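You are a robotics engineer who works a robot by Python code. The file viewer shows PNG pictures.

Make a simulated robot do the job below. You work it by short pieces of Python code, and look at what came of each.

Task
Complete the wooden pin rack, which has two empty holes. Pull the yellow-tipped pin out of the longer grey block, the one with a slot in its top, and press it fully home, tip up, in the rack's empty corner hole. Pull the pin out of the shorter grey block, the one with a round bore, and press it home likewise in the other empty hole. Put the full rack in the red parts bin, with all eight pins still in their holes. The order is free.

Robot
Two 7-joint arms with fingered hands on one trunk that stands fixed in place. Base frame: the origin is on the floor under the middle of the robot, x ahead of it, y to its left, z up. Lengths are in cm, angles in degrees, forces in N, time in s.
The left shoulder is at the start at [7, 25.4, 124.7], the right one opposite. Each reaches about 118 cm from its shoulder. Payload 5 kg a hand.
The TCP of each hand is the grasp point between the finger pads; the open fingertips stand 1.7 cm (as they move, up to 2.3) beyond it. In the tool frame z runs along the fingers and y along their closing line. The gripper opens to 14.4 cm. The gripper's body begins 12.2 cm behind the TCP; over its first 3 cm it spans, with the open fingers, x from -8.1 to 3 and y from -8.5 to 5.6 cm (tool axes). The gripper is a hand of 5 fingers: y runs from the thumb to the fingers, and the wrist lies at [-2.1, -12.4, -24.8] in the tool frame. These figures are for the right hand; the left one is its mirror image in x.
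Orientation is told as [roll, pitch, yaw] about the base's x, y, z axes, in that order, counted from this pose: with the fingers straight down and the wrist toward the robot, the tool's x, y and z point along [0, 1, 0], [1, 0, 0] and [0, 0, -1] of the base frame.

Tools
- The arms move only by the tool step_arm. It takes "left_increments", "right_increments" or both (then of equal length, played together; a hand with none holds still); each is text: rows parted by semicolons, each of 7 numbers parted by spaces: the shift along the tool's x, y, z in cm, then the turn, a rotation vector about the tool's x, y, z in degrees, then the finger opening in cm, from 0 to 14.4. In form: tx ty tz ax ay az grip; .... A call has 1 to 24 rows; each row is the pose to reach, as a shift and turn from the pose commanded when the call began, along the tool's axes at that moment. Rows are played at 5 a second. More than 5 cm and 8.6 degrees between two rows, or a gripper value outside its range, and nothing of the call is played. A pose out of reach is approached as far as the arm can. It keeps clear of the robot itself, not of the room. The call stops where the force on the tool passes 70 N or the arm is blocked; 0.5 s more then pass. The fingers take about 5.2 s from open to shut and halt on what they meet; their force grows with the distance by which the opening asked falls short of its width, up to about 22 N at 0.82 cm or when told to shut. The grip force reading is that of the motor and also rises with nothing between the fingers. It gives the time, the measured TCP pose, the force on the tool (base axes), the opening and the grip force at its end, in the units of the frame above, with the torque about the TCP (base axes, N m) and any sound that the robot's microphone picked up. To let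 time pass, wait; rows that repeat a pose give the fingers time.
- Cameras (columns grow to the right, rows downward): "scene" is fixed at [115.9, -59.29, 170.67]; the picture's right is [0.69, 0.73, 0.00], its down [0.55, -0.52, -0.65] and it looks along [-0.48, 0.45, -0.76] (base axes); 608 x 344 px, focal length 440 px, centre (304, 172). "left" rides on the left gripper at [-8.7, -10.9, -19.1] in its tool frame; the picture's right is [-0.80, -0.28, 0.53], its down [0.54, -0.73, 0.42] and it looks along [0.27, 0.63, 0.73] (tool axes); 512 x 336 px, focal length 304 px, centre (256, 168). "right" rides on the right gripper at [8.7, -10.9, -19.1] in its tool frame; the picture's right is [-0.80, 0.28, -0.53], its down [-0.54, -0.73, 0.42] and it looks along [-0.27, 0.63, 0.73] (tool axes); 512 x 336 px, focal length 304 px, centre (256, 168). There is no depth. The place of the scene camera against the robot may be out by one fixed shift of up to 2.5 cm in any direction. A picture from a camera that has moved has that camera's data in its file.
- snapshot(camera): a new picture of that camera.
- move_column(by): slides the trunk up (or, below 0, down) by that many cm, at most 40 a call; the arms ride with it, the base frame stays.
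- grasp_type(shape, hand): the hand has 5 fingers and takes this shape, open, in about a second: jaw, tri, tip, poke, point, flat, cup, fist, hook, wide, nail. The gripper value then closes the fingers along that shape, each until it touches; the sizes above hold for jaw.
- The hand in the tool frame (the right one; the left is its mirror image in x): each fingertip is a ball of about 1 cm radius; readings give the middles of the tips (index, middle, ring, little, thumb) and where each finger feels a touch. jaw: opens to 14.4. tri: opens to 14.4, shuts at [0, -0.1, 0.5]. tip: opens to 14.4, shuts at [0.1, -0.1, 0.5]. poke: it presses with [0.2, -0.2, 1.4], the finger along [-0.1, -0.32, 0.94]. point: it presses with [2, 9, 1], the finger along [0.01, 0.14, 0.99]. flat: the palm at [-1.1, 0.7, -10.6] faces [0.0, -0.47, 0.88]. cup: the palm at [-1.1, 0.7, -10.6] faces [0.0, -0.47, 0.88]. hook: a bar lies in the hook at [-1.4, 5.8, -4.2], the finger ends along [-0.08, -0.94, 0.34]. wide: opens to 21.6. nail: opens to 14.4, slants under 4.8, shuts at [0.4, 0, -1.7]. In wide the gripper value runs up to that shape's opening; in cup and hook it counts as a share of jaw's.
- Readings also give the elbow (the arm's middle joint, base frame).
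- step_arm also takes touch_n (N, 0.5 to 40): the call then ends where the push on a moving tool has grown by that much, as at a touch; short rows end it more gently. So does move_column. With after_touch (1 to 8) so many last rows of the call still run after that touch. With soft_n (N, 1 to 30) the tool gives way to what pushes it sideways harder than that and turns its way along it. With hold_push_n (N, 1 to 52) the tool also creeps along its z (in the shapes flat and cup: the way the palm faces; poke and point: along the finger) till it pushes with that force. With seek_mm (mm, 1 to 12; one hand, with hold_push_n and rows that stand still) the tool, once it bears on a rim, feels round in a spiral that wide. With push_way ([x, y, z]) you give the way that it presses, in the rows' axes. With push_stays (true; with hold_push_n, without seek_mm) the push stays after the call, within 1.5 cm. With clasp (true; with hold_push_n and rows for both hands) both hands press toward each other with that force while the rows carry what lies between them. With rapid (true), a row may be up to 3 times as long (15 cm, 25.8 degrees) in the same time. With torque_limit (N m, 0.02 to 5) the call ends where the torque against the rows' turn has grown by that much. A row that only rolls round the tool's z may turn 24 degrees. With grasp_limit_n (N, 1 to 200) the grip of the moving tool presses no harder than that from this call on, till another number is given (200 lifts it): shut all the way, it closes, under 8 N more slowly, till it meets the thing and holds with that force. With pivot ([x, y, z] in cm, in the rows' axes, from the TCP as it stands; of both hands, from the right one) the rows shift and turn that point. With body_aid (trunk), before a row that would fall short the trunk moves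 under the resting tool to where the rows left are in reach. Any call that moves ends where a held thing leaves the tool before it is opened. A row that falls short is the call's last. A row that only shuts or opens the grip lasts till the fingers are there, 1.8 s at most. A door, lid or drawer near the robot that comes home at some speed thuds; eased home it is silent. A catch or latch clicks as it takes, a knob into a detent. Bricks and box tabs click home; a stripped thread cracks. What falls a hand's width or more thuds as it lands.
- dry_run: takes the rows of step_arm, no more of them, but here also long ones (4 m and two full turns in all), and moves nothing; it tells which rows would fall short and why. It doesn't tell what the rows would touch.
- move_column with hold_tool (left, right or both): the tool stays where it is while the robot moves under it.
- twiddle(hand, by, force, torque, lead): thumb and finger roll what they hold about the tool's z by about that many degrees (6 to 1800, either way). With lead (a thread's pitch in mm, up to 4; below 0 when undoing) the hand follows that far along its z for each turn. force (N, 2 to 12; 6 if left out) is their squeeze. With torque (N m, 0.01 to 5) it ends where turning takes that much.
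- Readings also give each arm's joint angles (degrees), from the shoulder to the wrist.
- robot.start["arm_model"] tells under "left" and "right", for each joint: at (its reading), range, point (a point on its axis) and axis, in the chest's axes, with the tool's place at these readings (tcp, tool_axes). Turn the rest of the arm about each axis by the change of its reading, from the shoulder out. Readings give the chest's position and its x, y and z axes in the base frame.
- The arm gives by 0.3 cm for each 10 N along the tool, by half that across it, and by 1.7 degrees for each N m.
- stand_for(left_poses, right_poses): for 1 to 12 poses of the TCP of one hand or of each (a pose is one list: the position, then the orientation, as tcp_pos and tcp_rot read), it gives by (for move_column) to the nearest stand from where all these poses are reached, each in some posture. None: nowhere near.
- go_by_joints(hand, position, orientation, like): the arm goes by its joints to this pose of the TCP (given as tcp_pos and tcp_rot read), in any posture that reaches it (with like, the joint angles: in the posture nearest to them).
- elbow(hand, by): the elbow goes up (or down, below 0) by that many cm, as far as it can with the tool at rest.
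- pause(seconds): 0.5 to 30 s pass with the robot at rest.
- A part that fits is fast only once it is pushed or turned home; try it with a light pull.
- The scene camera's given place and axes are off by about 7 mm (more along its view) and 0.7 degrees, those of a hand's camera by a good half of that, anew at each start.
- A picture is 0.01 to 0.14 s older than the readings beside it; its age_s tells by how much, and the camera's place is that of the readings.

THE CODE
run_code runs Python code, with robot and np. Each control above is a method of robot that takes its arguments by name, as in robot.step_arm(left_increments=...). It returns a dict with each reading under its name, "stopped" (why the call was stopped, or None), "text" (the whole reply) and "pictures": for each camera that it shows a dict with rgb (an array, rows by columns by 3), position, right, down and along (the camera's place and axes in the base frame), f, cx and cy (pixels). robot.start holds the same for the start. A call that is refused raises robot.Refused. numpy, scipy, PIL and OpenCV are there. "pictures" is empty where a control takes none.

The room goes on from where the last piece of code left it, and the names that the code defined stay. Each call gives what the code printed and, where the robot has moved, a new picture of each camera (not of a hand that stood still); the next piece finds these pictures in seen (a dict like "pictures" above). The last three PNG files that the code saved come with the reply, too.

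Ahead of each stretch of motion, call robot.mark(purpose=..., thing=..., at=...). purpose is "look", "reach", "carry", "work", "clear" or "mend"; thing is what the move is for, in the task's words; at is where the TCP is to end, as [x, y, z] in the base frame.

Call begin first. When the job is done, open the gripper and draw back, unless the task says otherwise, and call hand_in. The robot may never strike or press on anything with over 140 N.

Request:
begin()

```text
The code runs in /workdir/runs/start0.
time_s: 0.0
left_tcp_pos: [80.78, -6.47, 121.79]
left_tcp_rot: [0.1, 0.1, 0.2]
left_wrist_force: [0.5, 0.2, 0.0]
left_ft_torque: [0.01, -0.03, 0.02]
left_gripper_width: 14.37
left_gripper_force: 0.0
left_shape: jaw
left_fingertips: [[-0.86, 8.11, 0.53], [1.64, 8.23, 0.62], [3.83, 8.27, -0.03], [6.14, 8.01, -2.53], [0.01, -8.28, 0.28]]
left_joint angles: [75.8, -0.9, -38.0, 85.5, 24.6, -115.8, 43.2]
left_elbow: [52.88, 22.34, 115.87]
right_tcp_pos: [55.14, -48.38, 119.36]
right_tcp_rot: [0.0, 0.2, 0.1]
right_wrist_force: [0.3, -0.5, 0.3]
right_ft_torque: [0.01, -0.03, -0.03]
right_gripper_width: 14.4
right_gripper_force: 0.0
right_shape: jaw
right_fingertips: [[0.96, 8.12, 0.49], [-1.62, 8.22, 0.67], [-3.94, 8.26, 0.02], [-6.12, 7.99, -2.66], [0.0, -8.3, 0.31]]
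right_joint angles: [13.6, 88.0, 17.3, 126.0, 84.6, -85.9, 35.3]
right_elbow: [10.28, -72.27, 124.9]
trunk travel left (down, up): [-34.4, 59.6]
chest position: [0.59, -0.37, 124.58]
chest axes: [[1.0, 0.0004, -0.0051], [-0.0004, 1.0, 0.0029], [0.0051, -0.0029, 1.0]]
at 0 s; pictures: scene, right, left
```

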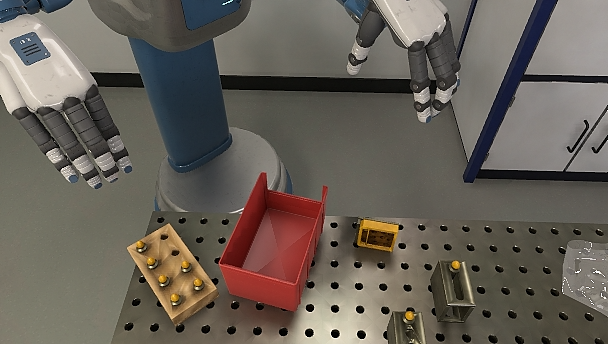

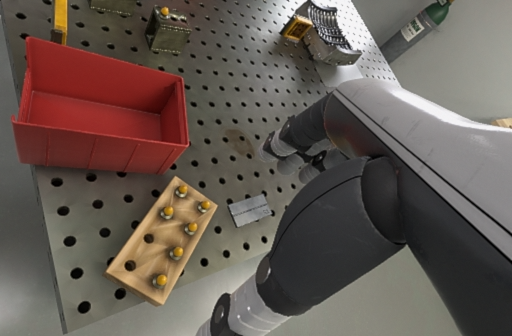

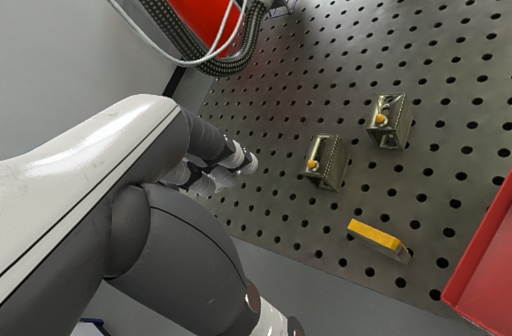

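```python
from PIL import Image
import json
S=robot.start
print(S.keys())
for k,p in S['pictures'].items():
    print(k,{a:(b if a!='rgb' else b.shape) for a,b in p.items()})
print(S['arm_model'])
def up(p,name,box=None,s=3):
    im=Image.fromarray(np.asarray(p['rgb']).astype(np.uint8))
    if box: im=im.crop(box)
    im=im.resize((int(im.width*s),int(im.height*s)),Image.LANCZOS); im.save(name)
P0=S['pictures']
up(P0['scene'],'s.png',s=3);up(P0['right'],'r.png');up(P0['left'],'l.png')
```

```text
dict_keys(['stopped', 'text', 'time_s', 'left_tcp_pos', 'left_tcp_rot', 'left_wrist_force', 'left_ft_torque', 'left_gripper_width', 'left_gripper_force', 'left_shape', 'left_fingertips', 'left_joint angles', 'left_elbow', 'right_tcp_pos', 'right_tcp_rot', 'right_wrist_force', 'right_ft_torque', 'right_gripper_width', 'right_gripper_force', 'right_shape', 'right_fingertips', 'right_joint angles', 'right_elbow', 'trunk travel left (down, up)', 'chest position', 'chest axes', 'pictures', 'arm_model'])
scene {'position': array([115.9 , -59.29, 170.67]), 'right': array([0.6862, 0.7274, 0.    ]), 'down': array([ 0.5499, -0.5188, -0.6546]), 'along': array([-0.4762,  0.4492, -0.756 ]), 'f': 440.5, 'cx': 304.0, 'cy': 172.0, 'age_s': 0.023, 'rgb': (344, 608, 3)}
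right {'position': array([ 44.25, -39.64, 138.58]), 'right': array([ 0.2854, -0.7957,  0.5342]), 'down': array([-0.7256, -0.5436, -0.4221]), 'along': array([ 0.6262, -0.2671, -0.7325]), 'f': 303.9, 'cx': 256.0, 'cy': 168.0, 'age_s': 0.048, 'rgb': (336, 512, 3)}
left {'position': array([ 69.8 , -15.17, 140.91]), 'right': array([-0.2834, -0.7966, -0.5339]), 'down': array([-0.7267,  0.5416, -0.4223]), 'along': array([ 0.6257,  0.2684, -0.7325]), 'f': 303.9, 'cx': 256.0, 'cy': 168.0, 'age_s': 0.036, 'rgb': (336, 512, 3)}
{'left': {'at': [75.8, -0.9, -38.0, 85.49, 24.6, -115.81, 43.22], 'range': [[-66.0, 170.0], [-23.0, 147.0], [-147.0, 147.0], [2.0, 144.0], [-164.0, 164.0], [-115.0, 115.0], [-172.0, 172.0]], 'point': [[6.36, 17.53, 0.03], [6.36, 25.73, 0.0], [19.99, 25.5, -3.37], [52.42, 22.8, -8.54], [59.31, 14.44, 0.74], [66.82, -3.56, 22.71], [70.17, -3.58, 18.34]], 'axis': [[0.0, -1.0, 0.0029], [0.2404, 0.0028, 0.9707], [-0.9706, 0.0164, 0.2403], [-0.16, -0.7896, -0.5925], [-0.2557, 0.6129, -0.7477], [-0.5423, -0.7312, -0.4138], [-0.6091, 0.0029, 0.7931]], 'slides': [False, False, False, False, False, False, False], 'tcp': [79.48, -5.79, -1.99], 'tool_axes': [[-0.001, 1.0, -0.0044], [1.0, 0.0011, 0.0091], [0.0091, -0.0044, -0.9999]]}, 'right': {'at': [13.57, 87.98, 17.26, 125.95, 84.64, -85.95, 35.28], 'range': [[-66.0, 170.0], [-23.0, 147.0], [-147.0, 147.0], [2.0, 144.0], [-164.0, 164.0], [-115.0, 115.0], [-172.0, 172.0]], 'point': [[6.36, -16.81, 0.13], [6.36, -25.02, 0.15], [6.48, -39.05, -0.29], [9.77, -71.82, 0.5], [21.07, -66.67, 7.51], [41.29, -49.65, 20.34], [44.64, -49.67, 15.98]], 'axis': [[0.0, -1.0, 0.0029], [-0.9709, -0.0007, -0.2396], [0.0084, -0.9995, -0.0313], [-0.5167, -0.0312, 0.8556], [0.6881, 0.5795, 0.4366], [0.459, -0.8137, 0.3567], [0.6092, -0.004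, -0.793]], 'slides': [False, False, False, False, False, False, False], 'tcp': [53.94, -47.65, -4.38], 'tool_axes': [[-0.0011, 1.0, -0.0059], [1.0, 0.0012, 0.0093], [0.0093, -0.0059, -0.9999]]}}
at 0 s; pictures: s.png, r.png, l.png
```

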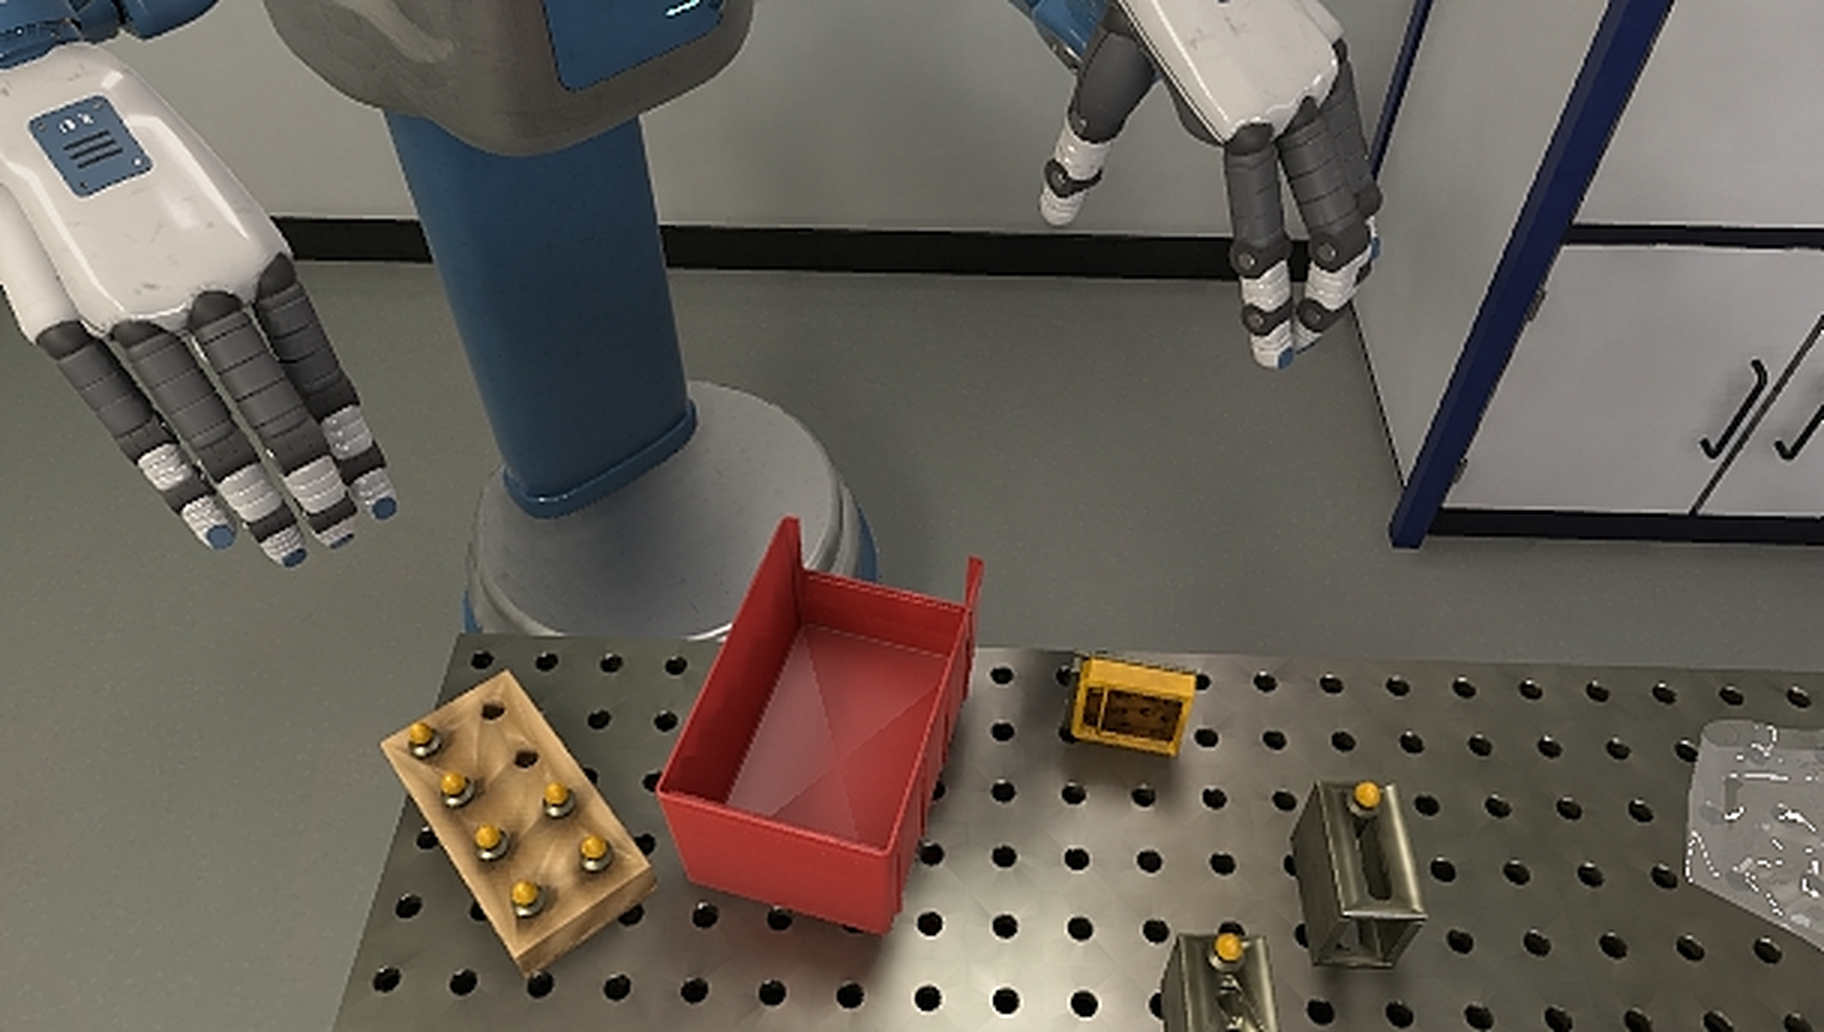

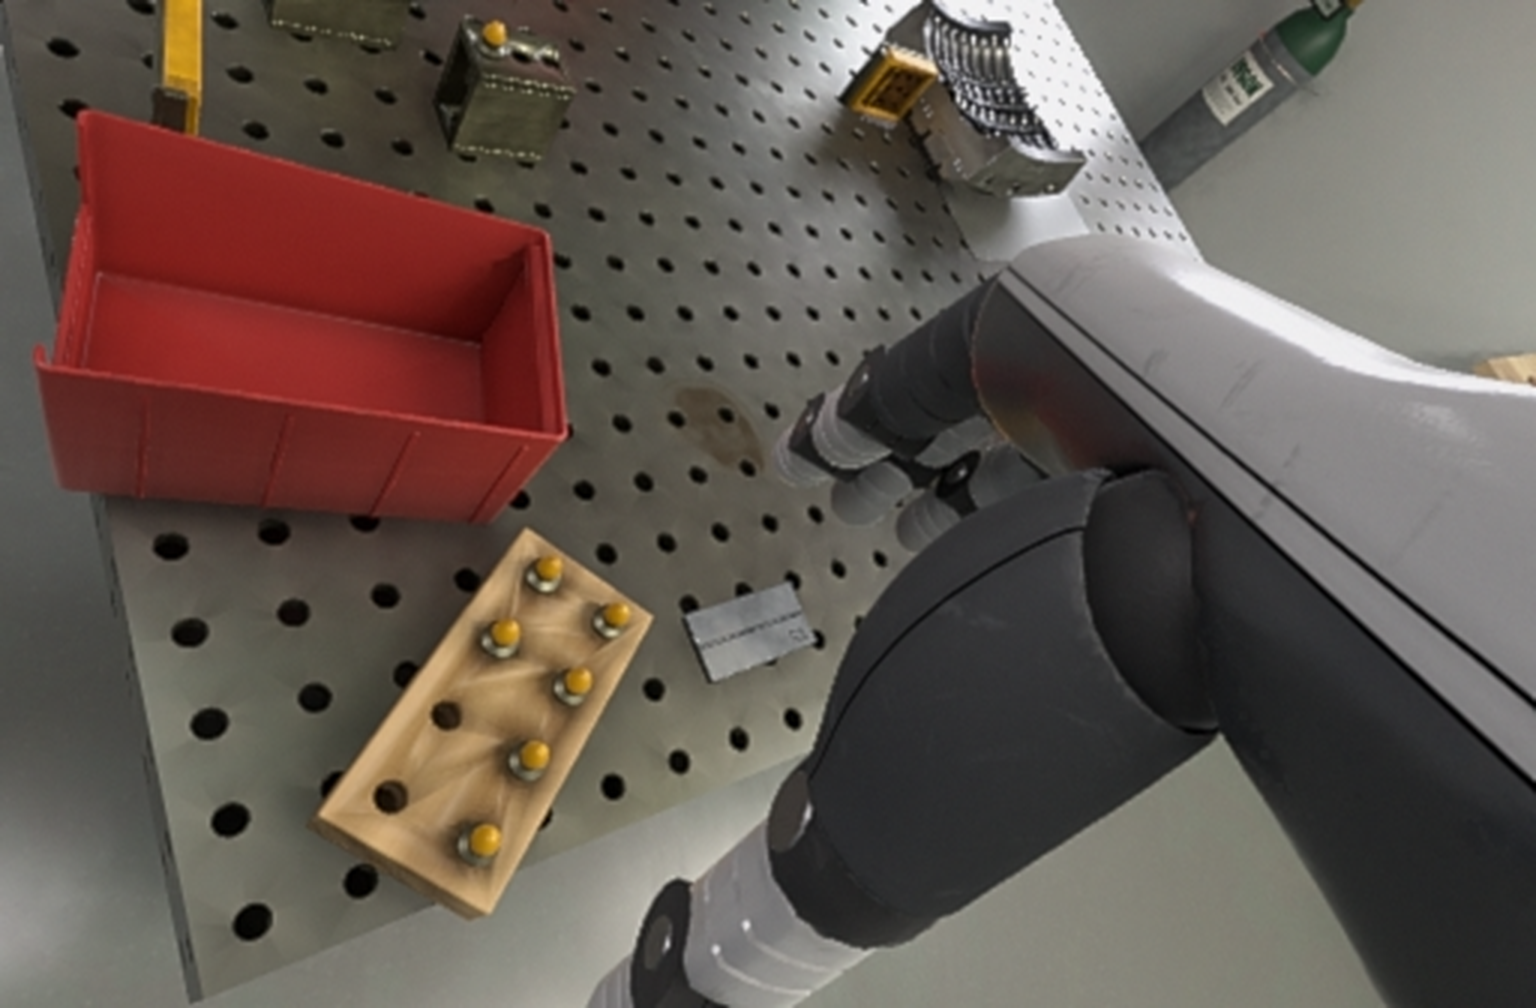

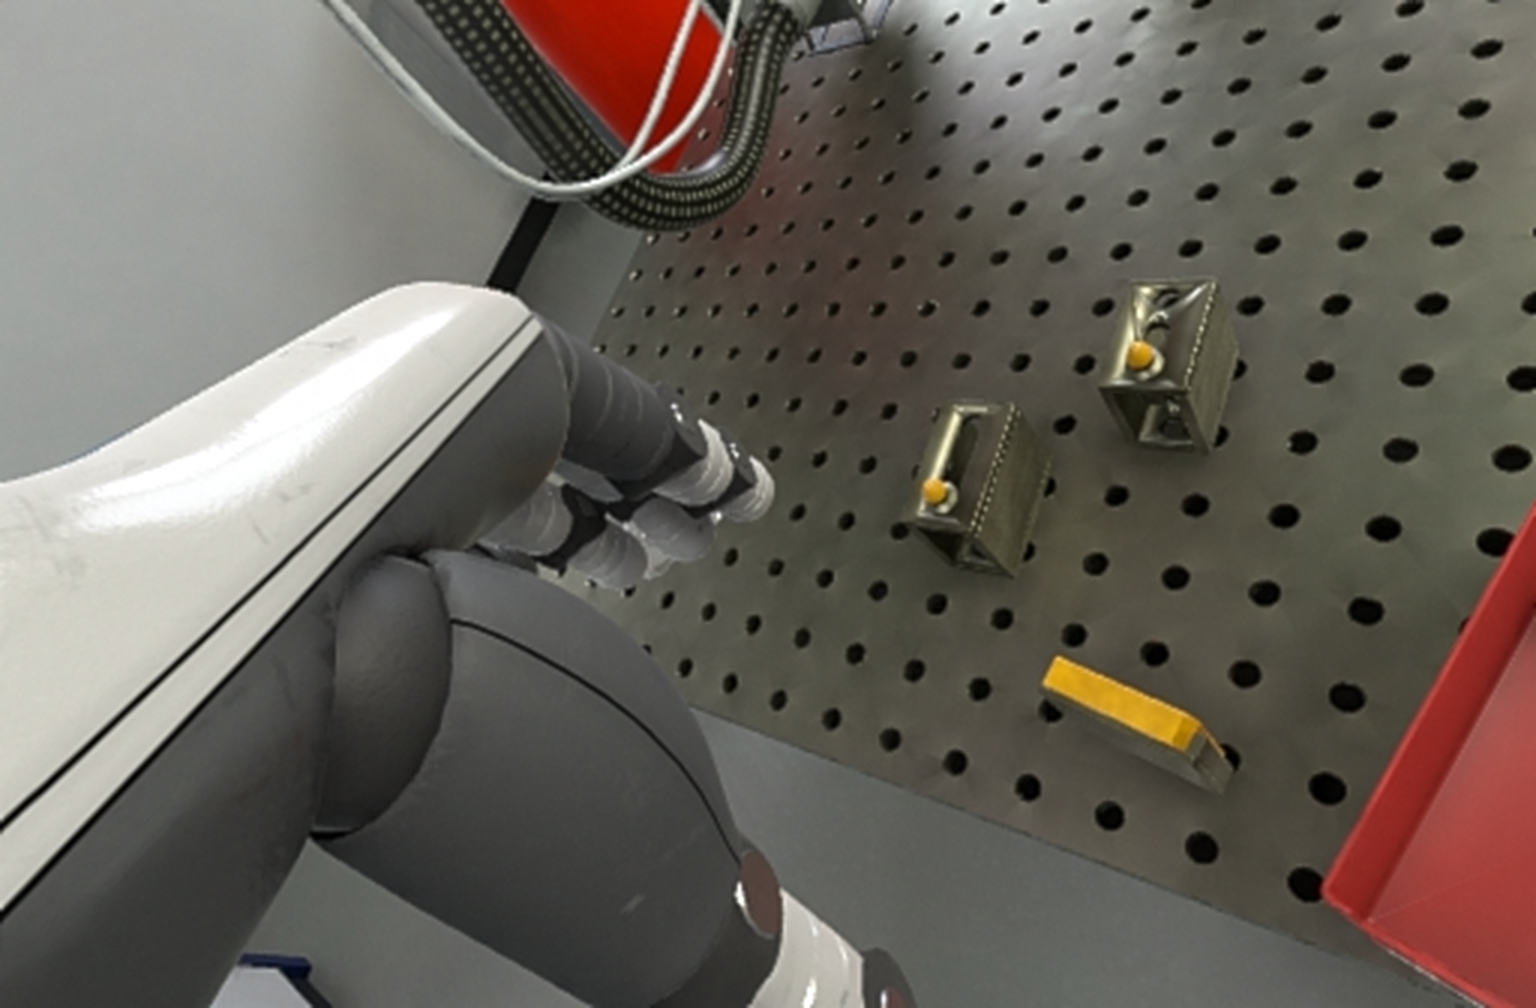

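```python
def snap(cam,n=6):
    ims=[]
    for i in range(n):
        r=robot.snapshot(camera=cam); p=r['pictures'][cam]; ims.append(np.asarray(p['rgb']).astype(float))
    p=dict(p); p['rgb']=np.mean(ims,0); return p
A={c:snap(c) for c in ['scene','right','left']}
def crops(lst,name,s=8):
    ims=[]
    for p,box in lst:
        im=Image.fromarray(np.clip(np.asarray(p['rgb']),0,255).astype(np.uint8)).crop(box)
        ims.append(im.resize((int(im.width*s),int(im.height*s)),Image.BICUBIC))
    W=sum(i.width for i in ims);H=max(i.height for i in ims)
    o=Image.new('RGB',(W,H));x=0
    for i in ims:o.paste(i,(x,0));x+=i.width
    o.save(name)
crops([(A['scene'],(375,244,495,344))],'a.png',10)
crops([(A['left'],(290,80,430,200))],'b.png',9)
crops([(A['scene'],(115,215,225,335)),(A['right'],(100,170,225,310))],'c.png',7)
```

```text
at 0 s; pictures: a.png, b.png, c.png
```

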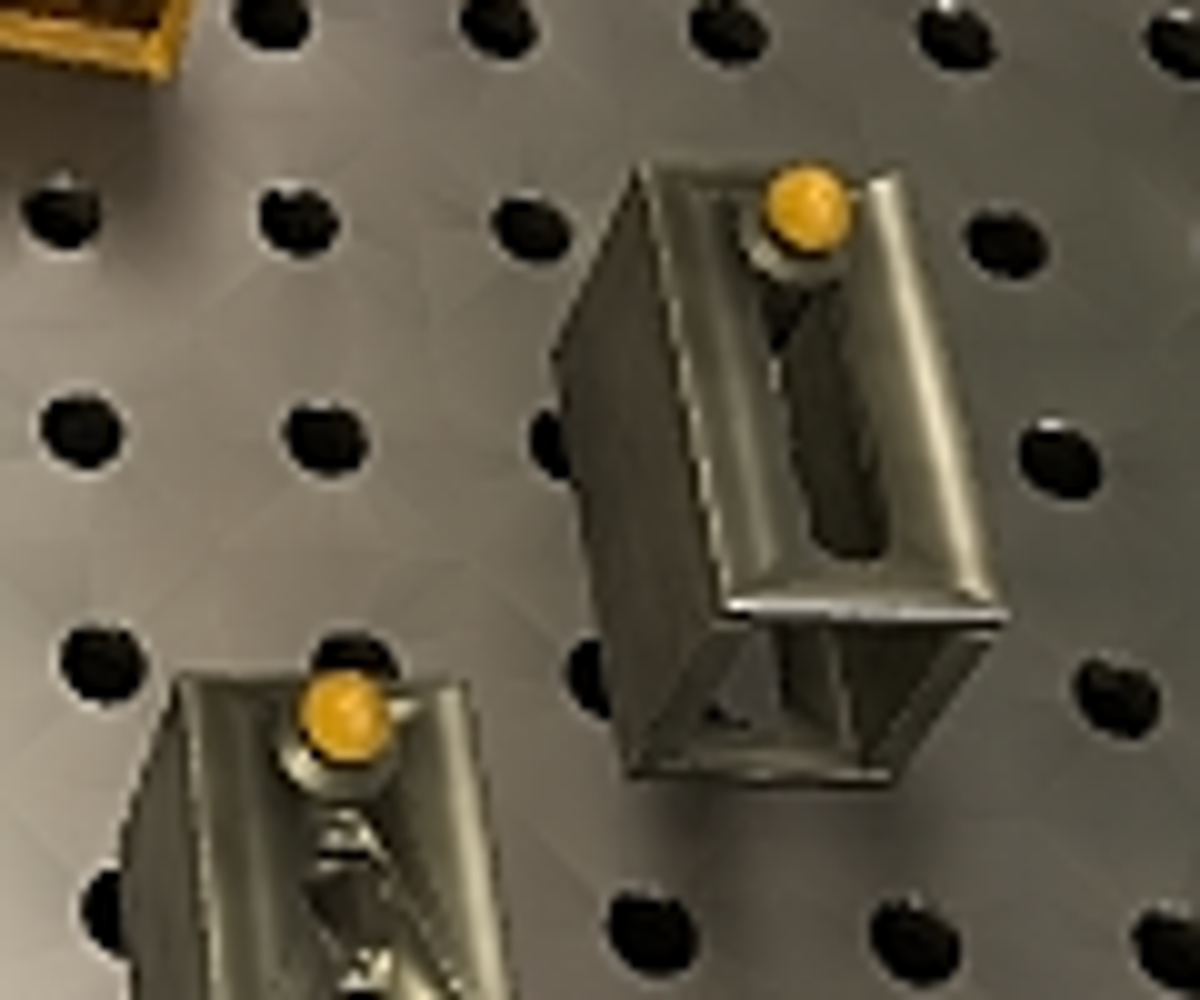

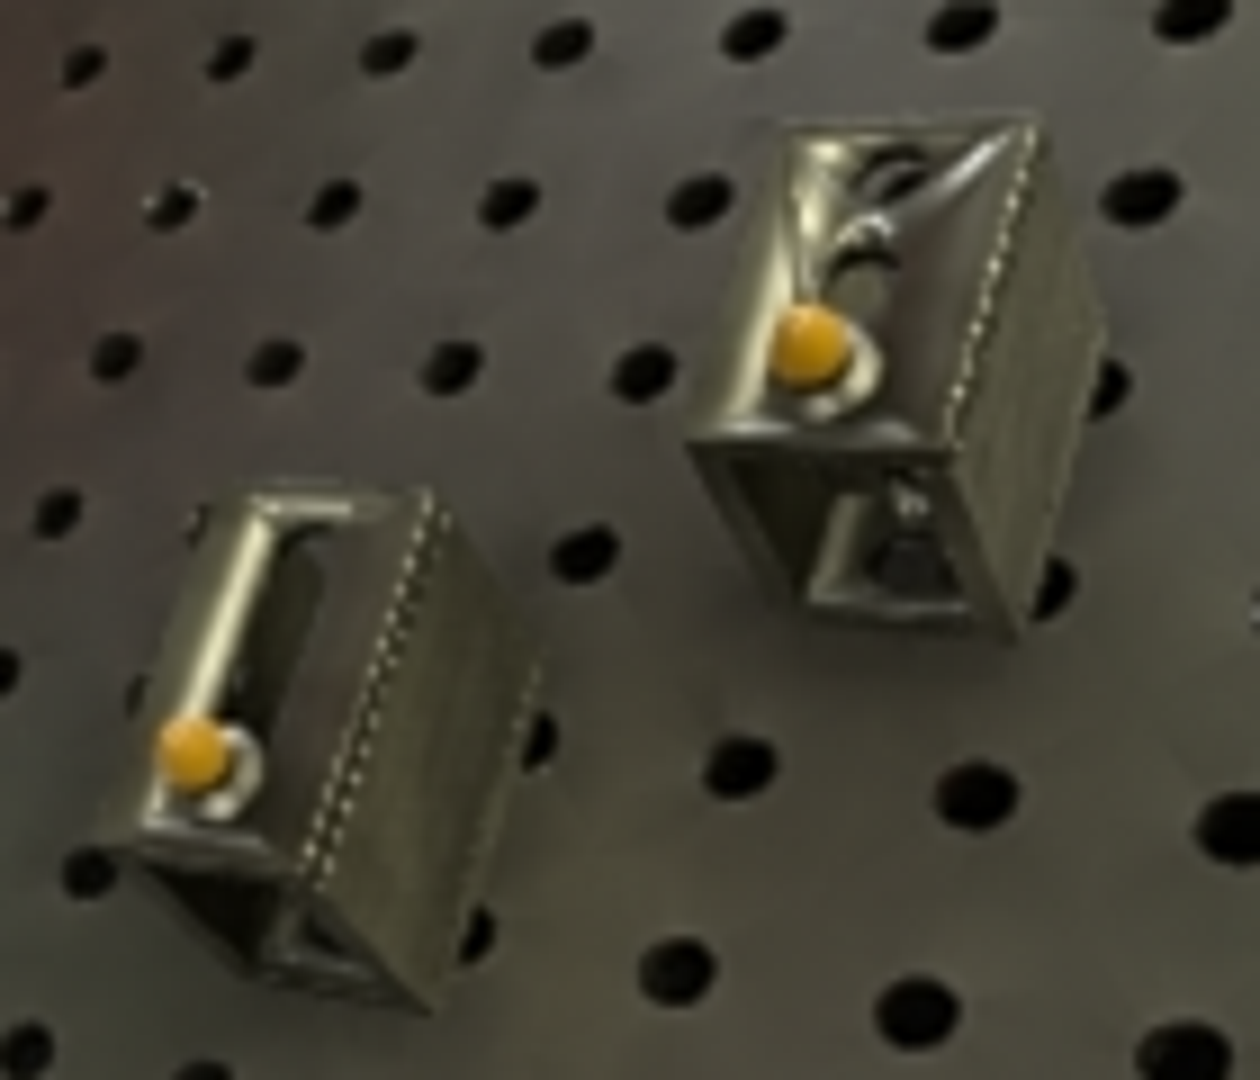

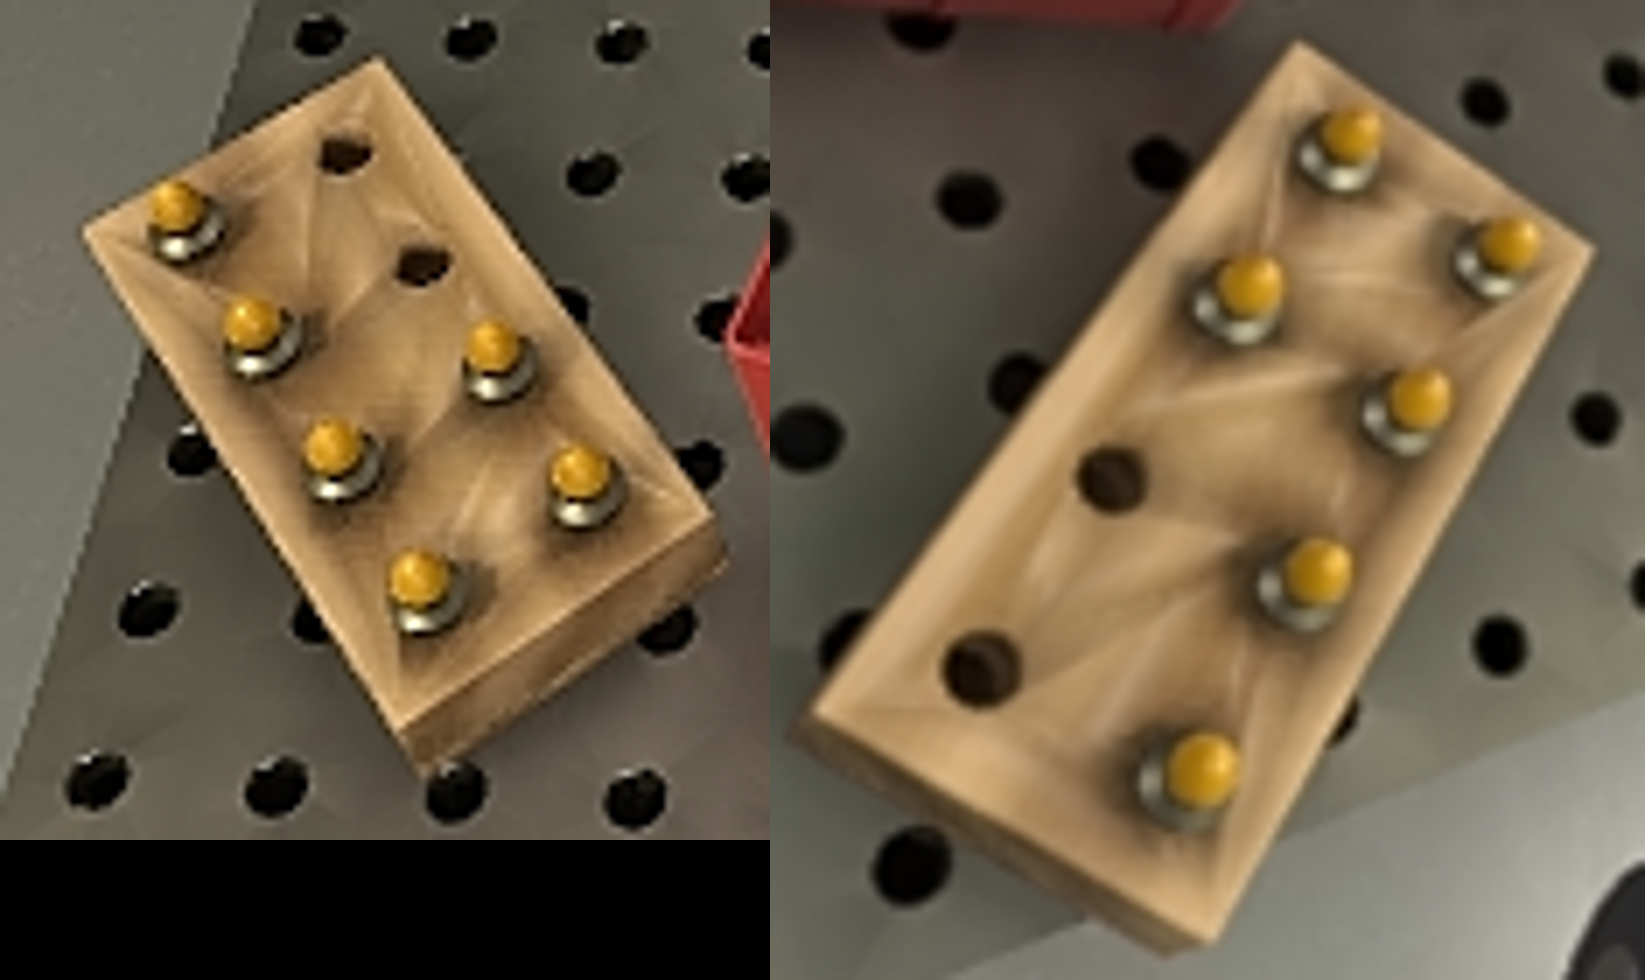

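```python
from scipy.spatial.transform import Rotation as Rot
import cv2
def ray(p,u,v):
    d=np.array(p['along'])+np.array(p['right'])*(u-p['cx'])/p['f']+np.array(p['down'])*(v-p['cy'])/p['f']
    return np.array(p['position'],float),d/np.linalg.norm(d)
def tri(obs):
    M=np.zeros((3,3));b=np.zeros(3);rs=[]
    for p,u,v in obs:
        o,d=ray(p,u,v);Q=np.eye(3)-np.outer(d,d);M+=Q;b+=Q@o;rs.append((o,Q))
    x=np.linalg.solve(M,b)
    return x,[round(float(np.linalg.norm(Q@(x-o))),2) for o,Q in rs]
def onz(p,u,v,z):
    o,d=ray(p,u,v);return o+d*(z-o[2])/d[2]
def proj(p,X):
    d=np.asarray(X,float)-p['position'];z=d@p['along']
    return np.stack([p['cx']+p['f']*(d@p['right'])/z,p['cy']+p['f']*(d@p['down'])/z],-1)
np.set_printoptions(precision=2,suppress=True,linewidth=150)
s,r,l=A['scene'],A['right'],A['left']
print('pin slot',tri([(s,455.8,265),(l,290+194/9,80+754/9)]))
print('pin bore',tri([(s,409.5,315.7),(l,290+810/9,80+346/9),(r,494/3,35/3)]))
print('pin bore',tri([(l,290+810/9,80+346/9),(r,494/3,35/3)]))
def sc(x,y):return (s,115+x/7,215+y/7)
def rc(x,y):return (r,100+(x-770)/7,170+y/7)
for n,a,b in [('h corner',(345,155),(982,668)),('h2',(422,266),(1112,480)),('c1',(378,57),(815,712)),('c2',(83,232),(1212,940)),('c3',(398,735),(1596,250)),('c4',(712,517),(1300,40)),('tip',(176,205),(1204,768)),('tip',(580,470),(1353,132))]:
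    print(n,tri([sc(*a),rc(*b)]))
print('table corner',tri([(s,460/3,633/3),(r,201/3,998/3)]))
print('hole',tri([(s,482/3,660/3),(r,253/3,921/3)]))
```

```text
pin slot (array([104.82,  -7.92,  92.04]), [0.51, 0.51])
pin bore (array([104.94, -22.95,  93.  ]), [0.35, 0.81, 0.57])
pin bore (array([103.18, -23.08,  94.62]), [0.4, 0.4])
h corner (array([ 56.86, -45.21,  88.31]), [0.4, 0.4])
h2 (array([ 61.82, -45.61,  88.16]), [0.4, 0.4])
c1 (array([ 54.6 , -42.62,  88.65]), [0.32, 0.32])
c2 (array([ 53.97, -52.49,  88.47]), [0.5, 0.5])
c3 (array([ 73.9 , -54.06,  87.94]), [0.45, 0.45])
c4 (array([ 74.55, -44.04,  88.08]), [0.38, 0.38])
tip (array([ 56.52, -50.18,  90.47]), [0.46, 0.46])
tip (array([ 71.84, -46.26,  90.1 ]), [0.41, 0.41])
table corner (array([ 46.45, -42.73,  85.18]), [0.35, 0.35])
hole (array([ 49.95, -42.85,  85.23]), [0.34, 0.34])
at 0 s; pictures: none, as the robot has not moved
```

```python
from scipy import ndimage as ndi
from scipy.optimize import least_squares
def holes(p,minA=5,maxA=900,k=31):
    rgb=np.asarray(p['rgb']).astype(np.float32);g=rgb.mean(2)
    bg=cv2.medianBlur(np.clip(g,0,255).astype(np.uint8),k).astype(np.float32)
    m=g<0.55*bg
    lab,n=ndi.label(m);out=[]
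    for i,sl in enumerate(ndi.find_objects(lab),1):
        mm=lab==i;a=mm.sum()
        if a<minA or a>maxA:continue
        ys,xs=np.nonzero(mm)
        if xs.min()==0 or ys.min()==0 or xs.max()==g.shape[1]-1 or ys.max()==g.shape[0]-1:continue
        C=np.cov(np.stack([xs,ys]))+np.eye(2)/12;ev=np.linalg.eigvalsh(C)
        fill=a/(4*np.pi*np.sqrt(ev[0]*ev[1]))
        if fill<0.9 or ev[1]/ev[0]>6:continue
        ring=ndi.binary_dilation(mm,iterations=4)&~ndi.binary_dilation(mm,iterations=2)
        col=rgb[ring];sat=(col.max(1)-col.min(1))/(col.max(1)+1)
        if np.percentile(sat,92)>0.36:continue
        out.append((xs.mean()+.5,ys.mean()+.5,a))
    return np.array(out)
H={c:holes(A[c]) for c in A}
import matplotlib;matplotlib.use('Agg');import matplotlib.pyplot as plt
fig,ax=plt.subplots(figsize=(13,13))
for c,col in zip(A,'rgb'):
    X=np.array([onz(A[c],u,v,85.2) for u,v,a in H[c]]);ax.plot(X[:,0],X[:,1],col+'.',label=c)
ax.set_xlim(40,140);ax.set_ylim(-80,30);ax.set_aspect(1);ax.legend();ax.grid();fig.savefig('a.png',dpi=85,bbox_inches='tight')
print({c:len(H[c]) for c in H})
```

```text
Traceback (most recent call last):
  File "code4", line 23, in <module>
    import matplotlib;matplotlib.use('Agg');import matplotlib.pyplot as plt
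    ^^^^^^^^^^^^^^^^^
ModuleNotFoundError: No module named 'matplotlib'
at 0 s; pictures: none, as the robot has not moved
```

```python
img=np.full((1100,1100,3),255,np.uint8)
for c,col in zip(A,[(255,0,0),(0,160,0),(0,0,255)]):
    X=np.array([onz(A[c],u,v,85.2) for u,v,a in H[c]])
    for x in X: cv2.circle(img,(int((x[0]-40)*10),int((30-x[1])*10)),3,col,-1)
Image.fromarray(img).save('a.png')
print({c:len(H[c]) for c in H})
```

```text
{'scene': 61, 'right': 40, 'left': 84}
at 0 s; pictures: a.png
```

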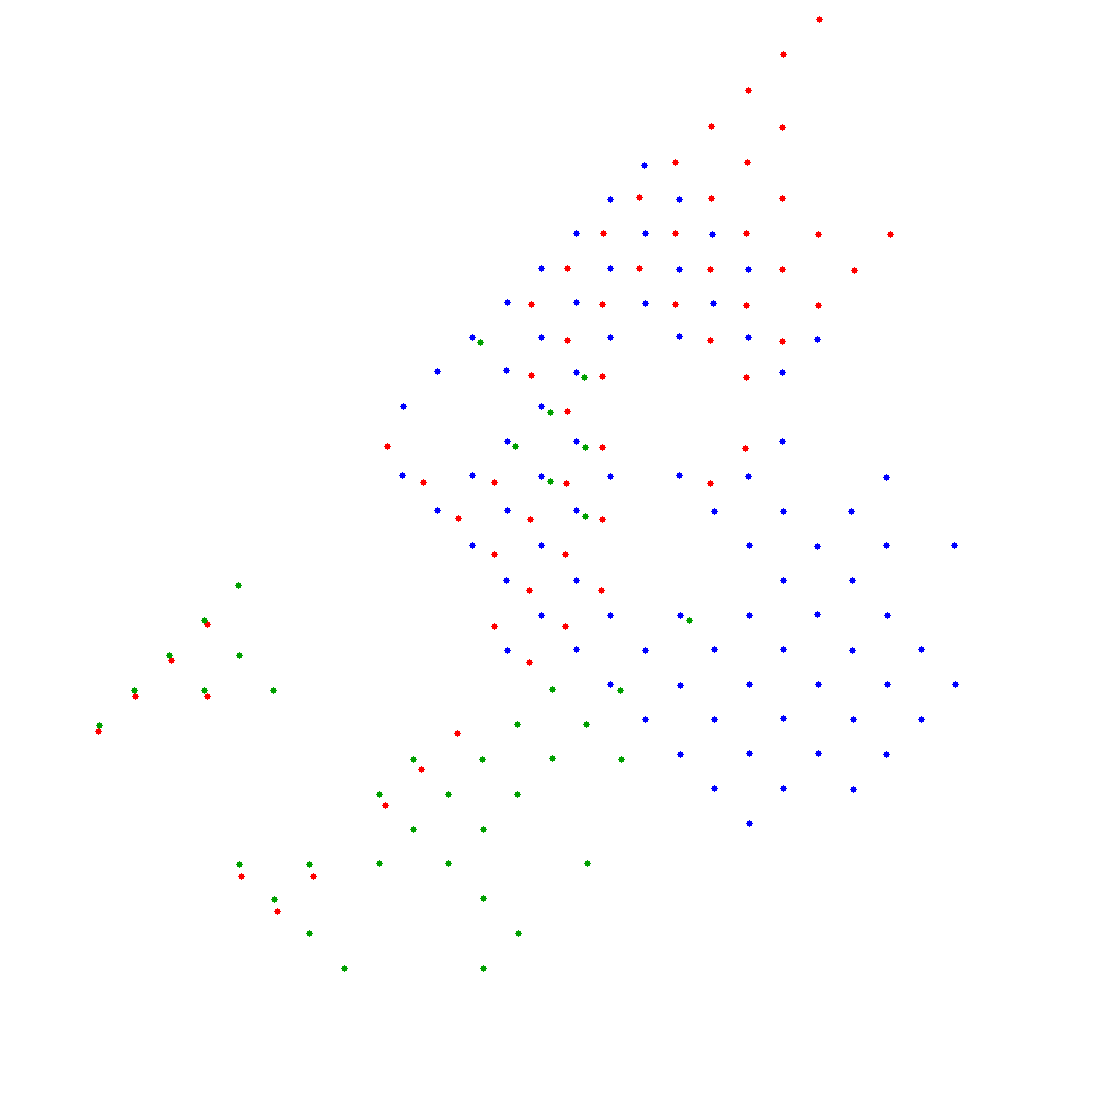

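```python
def assign(p,h,o,sp,z,yaw=45.,tol=0.25):
    X=np.array([onz(p,u,v,z)[:2] for u,v,a in h])-o
    c,s_=np.cos(np.radians(yaw)),np.sin(np.radians(yaw))
    ij=np.stack([X@[c,s_],X@[s_,-c]],1)/sp
    k=np.round(ij);ok=np.abs(ij-k).max(1)<tol
    return h[ok,:2],k[ok],ij-k
O={}
O['scene']=assign(s,H['scene'],np.array([49.9,-43.1]),5.09,85.2,44.7)
O['right']=assign(r,H['right'],np.array([49.95,-42.55]),4.92,85.2,45.1)
O['left']=assign(l,H['left'],np.array([49.3,-41.9]),4.89,85.2,45.0)
for c in O:print(c,len(O[c][0]),np.abs(O[c][2]).max(0))
def corr(p,d):
    # d: camera-frame shift (3) + rotvec deg (3)
    Rm=np.stack([p['right'],p['down'],p['along']],1);u_,_,vt=np.linalg.svd(Rm);Rm=u_@vt
    q=dict(p);q['position']=p['position']+Rm@d[:3];R2=Rm@Rot.from_rotvec(np.radians(d[3:6])).as_matrix()
    q['right'],q['down'],q['along']=R2.T;return q
def gridX(T,k):
    c,s_=np.cos(np.radians(T[3])),np.sin(np.radians(T[3]))
    xy=T[:2]+T[4]*(np.outer(k[:,0],[c,s_])+np.outer(k[:,1],[s_,-c]))
    return np.c_[xy,np.full(len(k),T[2])]
def res(x,fix=False):
    T=x[:5];out=[]
    for n,c in enumerate(['scene','right','left']):
        d=x[5+6*n:11+6*n];q=corr(A[c],d)
        out.append(((proj(q,gridX(T,O[c][1]))-O[c][0])/0.3).ravel())
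        out.append(d/([1.5]*3+[.5]*3 if c=='scene' else [.25]*3+[.25]*3))
    if fix: out.append([(T[4]-5)/0.001])
    return np.concatenate(out)
for fix in (False,True):
    sol=least_squares(res,np.r_[50,-42.6,84.5,45,5,np.zeros(18)],loss='soft_l1',args=(fix,))
    print(sol.x[:5].round(3).tolist(),sol.x[5:].reshape(3,6),sol.cost,np.std(sol.fun)*.3)
```

```text
scene 61 [0.11 0.23]
right 40 [0.04 0.02]
left 84 [0.03 0.07]
[49.826, -42.162, 84.984, 45.058, 4.955] [[ 0.17 -0.44  3.14 -0.06 -0.18 -0.32]
 [-0.15  0.07 -0.33  0.11 -0.11  0.19]
 [ 0.07 -0.66  0.15  0.13 -0.54 -0.05]] 45.4349774339733 0.21233186615383923
[49.756, -42.313, 84.479, 45.05, 5.0] [[ 0.31 -0.18  2.57 -0.06 -0.17 -0.31]
 [-0.09  0.22 -0.36  0.1  -0.1   0.19]
 [-0.03 -0.7   0.24  0.13 -0.54 -0.04]] 45.74716094189059 0.21229232170709844
at 0 s; pictures: none, as the robot has not moved
```

```python
T=sol.x[:5];D={c:sol.x[5+6*n:11+6*n] for n,c in enumerate(['scene','right','left'])}
s,r,l=[corr(A[c],D[c]) for c in ['scene','right','left']]
def yel(p,minA=8):
    rgb=np.asarray(p['rgb']).astype(float);R,G,B=rgb[...,0],rgb[...,1],rgb[...,2]
    m=(R>70)&(G>0.5*R)&(G<0.9*R)&(B<0.36*R)
    m=ndi.binary_fill_holes(m);m=ndi.binary_opening(m)
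    lab,n=ndi.label(m);out=[]
    for i in range(1,n+1):
        ys,xs=np.nonzero(lab==i)
        if len(xs)>=minA:out.append((xs.mean()+.5,ys.mean()+.5,len(xs)))
    return np.array(out)
for p in (s,r,l):print(yel(p))
print('pin slot',tri([(s,455.8,265),(l,290+194/9,80+754/9)]))
print('pin bore',tri([(s,409.5,315.7),(l,290+810/9,80+346/9),(r,494/3,35/3)]))
for n,a,b in [('h corner',(345,155),(982,668)),('h2',(422,266),(1112,480)),('c1',(378,57),(815,712)),('c2',(83,232),(1212,940)),('c3',(398,735),(1596,250)),('c4',(712,517),(1300,40)),('tip',(176,205),(1204,768)),('tip',(580,470),(1353,132)),('collar',(186,230),(1184,783)),('collar',(585,495),(1340,155))]:
    print(n,tri([sc(*a),rc(*b)]))
def sa(x,y):return (s,375+x/10,244+y/10)
def lb(x,y):return (l,290+x/9,80+y/9)
for n,a,b in [('A near right',(642,165),(312,892)),('A near left',(897,175),(100,838)),('A far right',(722,618),(447,490)),('A far left',(1008,620),(245,485)),('A bot near right',(552,358),(438,1018)),('B near right',(180,678),(955,455)),('B near left',(465,680),(686,443)),('B bot',(118,850),(1020,643))]:
    print(n,tri([sa(*a),lb(*b)]))
for n,a,b in [('bin1',(790,518),(38,352)),('bin2',(977,560),(85,113)),('bin3',(890,853),(547,232)),('bin4',(659,792),(566,437)),('in floor',(950,657),(98,277)),('bot',(690,880),(490,521))]:
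    print(n,tri([(s,a[0]/3,a[1]/3),(r,b[0]/3,b[1]/3)]))
crops([(A['right'],(135,0,200,60)),(A['scene'],(130,235,190,300))],'a.png',14)
```

```text
[[377.15 235.3  979.  ]
 [140.39 244.97  38.  ]
 [150.95 261.2   56.  ]
 [185.44 264.54  51.  ]
 [456.29 264.88  63.  ]
 [162.32 278.83  60.  ]
 [197.96 282.24  61.  ]
 [174.5  297.65  71.  ]
 [409.31 315.58  53.  ]]
[[ 61.26  17.76 360.  ]
 [164.24  11.76  31.  ]
 [297.02  29.42 297.  ]
 [182.42 189.34  50.  ]
 [205.34 205.05  44.  ]
 [167.69 210.73  64.  ]
 [191.9  227.01  55.  ]
 [177.86 251.88  66.  ]
 [161.46 279.51  91.  ]]
[[379.82 119.22  50.  ]
 [311.94 164.71  39.  ]
 [374.49 234.74 630.  ]]
pin slot (array([104.28,  -8.47,  94.03]), [0.01, 0.01])
pin bore (array([104.48, -22.82,  94.04]), [0.02, 0.02, 0.04])
h corner (array([ 56.76, -44.68,  87.85]), [0.04, 0.04])
h2 (array([ 61.72, -45.07,  87.85]), [0.03, 0.03])
c1 (array([ 54.48, -42.1 ,  88.1 ]), [0.01, 0.01])
c2 (array([ 53.86, -51.93,  88.  ]), [0.03, 0.03])
c3 (array([ 73.71, -53.39,  87.96]), [0.03, 0.03])
c4 (array([ 74.38, -43.49,  88.09]), [0.03, 0.03])
tip (array([ 56.42, -49.63,  90.03]), [0.01, 0.01])
tip (array([ 71.7 , -45.7 ,  90.03]), [0.03, 0.03])
collar (array([ 56.33, -49.69,  88.58]), [0.02, 0.02])
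collar (array([ 71.7 , -45.84,  88.69]), [0.01, 0.01])
A near right (array([101.17,  -8.87,  92.1 ]), [0.09, 0.09])
A near left (array([104.81,  -5.59,  92.56]), [0.02, 0.02])
A far right (array([107.74, -15.64,  92.4 ]), [0.06, 0.06])
A far left (array([111.23, -11.96,  92.28]), [0.21, 0.21])
A bot near right (array([101.28,  -9.02,  84.45]), [0.0, 0.0])
B near right (array([101.73, -23.74,  92.37]), [0.09, 0.09])
B near left (array([105.29, -20.04,  92.5 ]), [0.05, 0.05])
B bot (array([101.84, -23.68,  84.45]), [0.01, 0.01])
bin1 (array([ 63.7 , -21.94,  97.14]), [0.1, 0.1])
bin2 (array([ 75.58, -14.91,  97.16]), [0.06, 0.06])
bin3 (array([ 87.76, -34.39,  97.07]), [0.09, 0.09])
bin4 (array([ 75.23, -41.95,  97.08]), [0.09, 0.09])
in floor (array([ 74.77, -16.22,  86.02]), [0.24, 0.24])
bot (array([ 75.33, -41.5 ,  84.72]), [0.02, 0.02])
at 0 s; pictures: a.png
```

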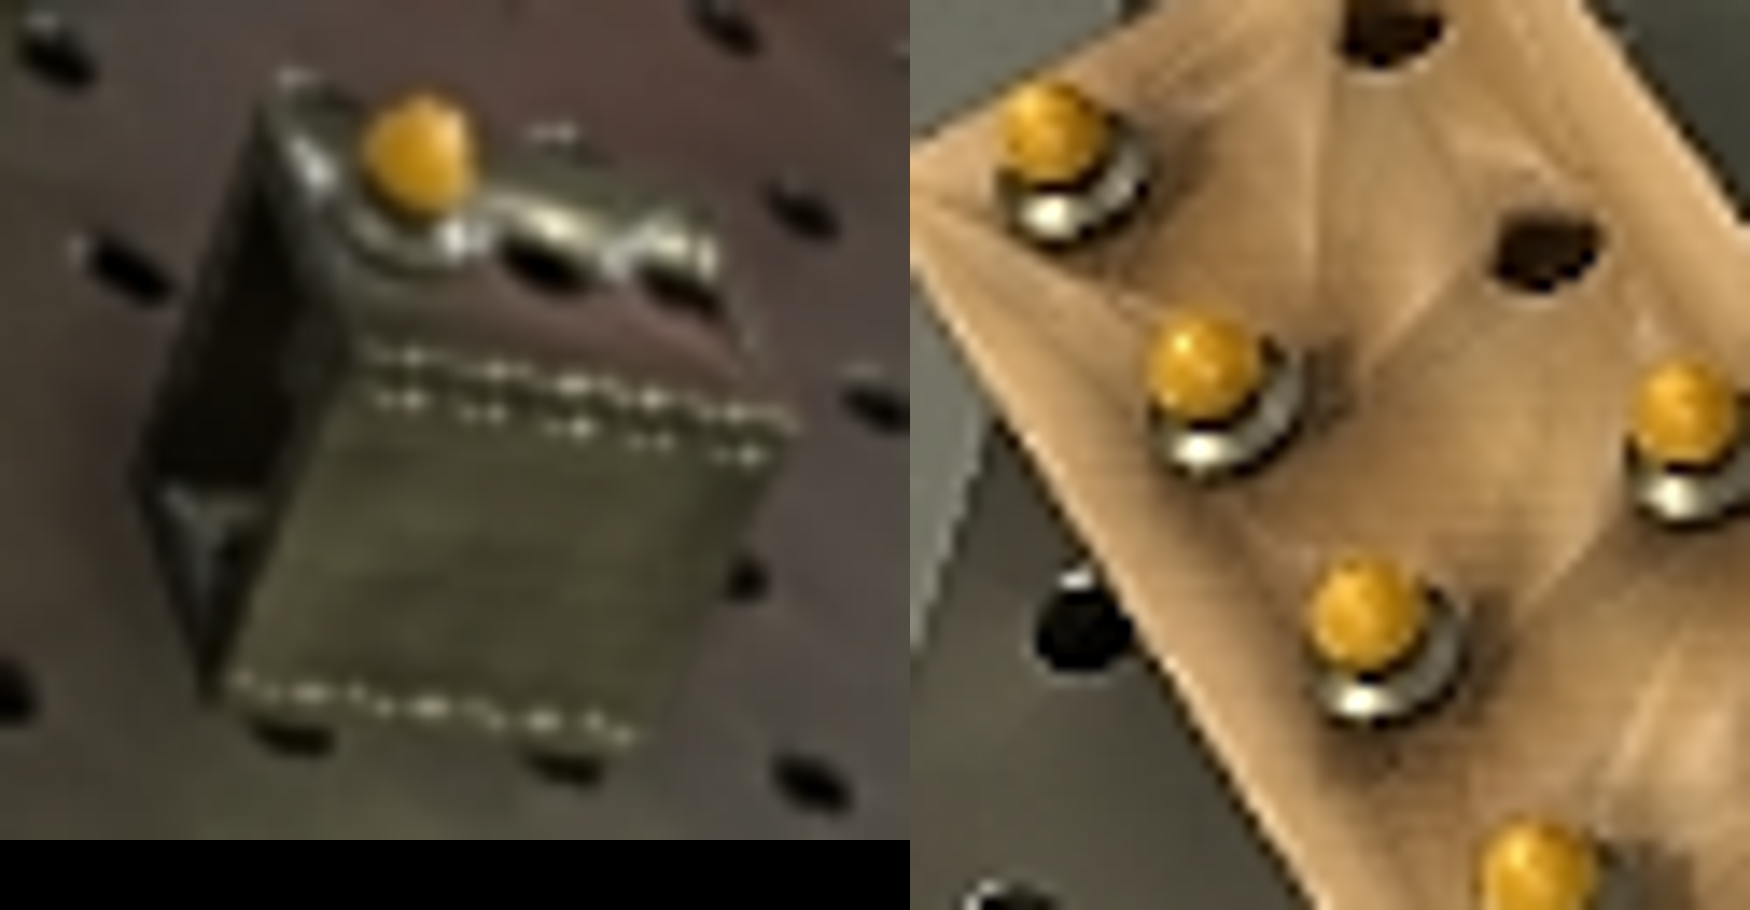

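```python
def enh(p,gain=1.0,gam=1.0):
    q=dict(p);q['rgb']=255*np.clip(np.asarray(p['rgb'])*gain/255,0,1)**gam;return q
crops([(enh(A['scene'],1.3,.8),(210,165,340,320))],'a.png',8)
crops([(enh(A['right'],1.4,.8),(0,25,200,185))],'b.png',8)
crops([(enh(A['left'],1.4,.8),(420,155,512,336))],'c.png',6)
```

```text
at 0 s; pictures: a.png, b.png, c.png
```

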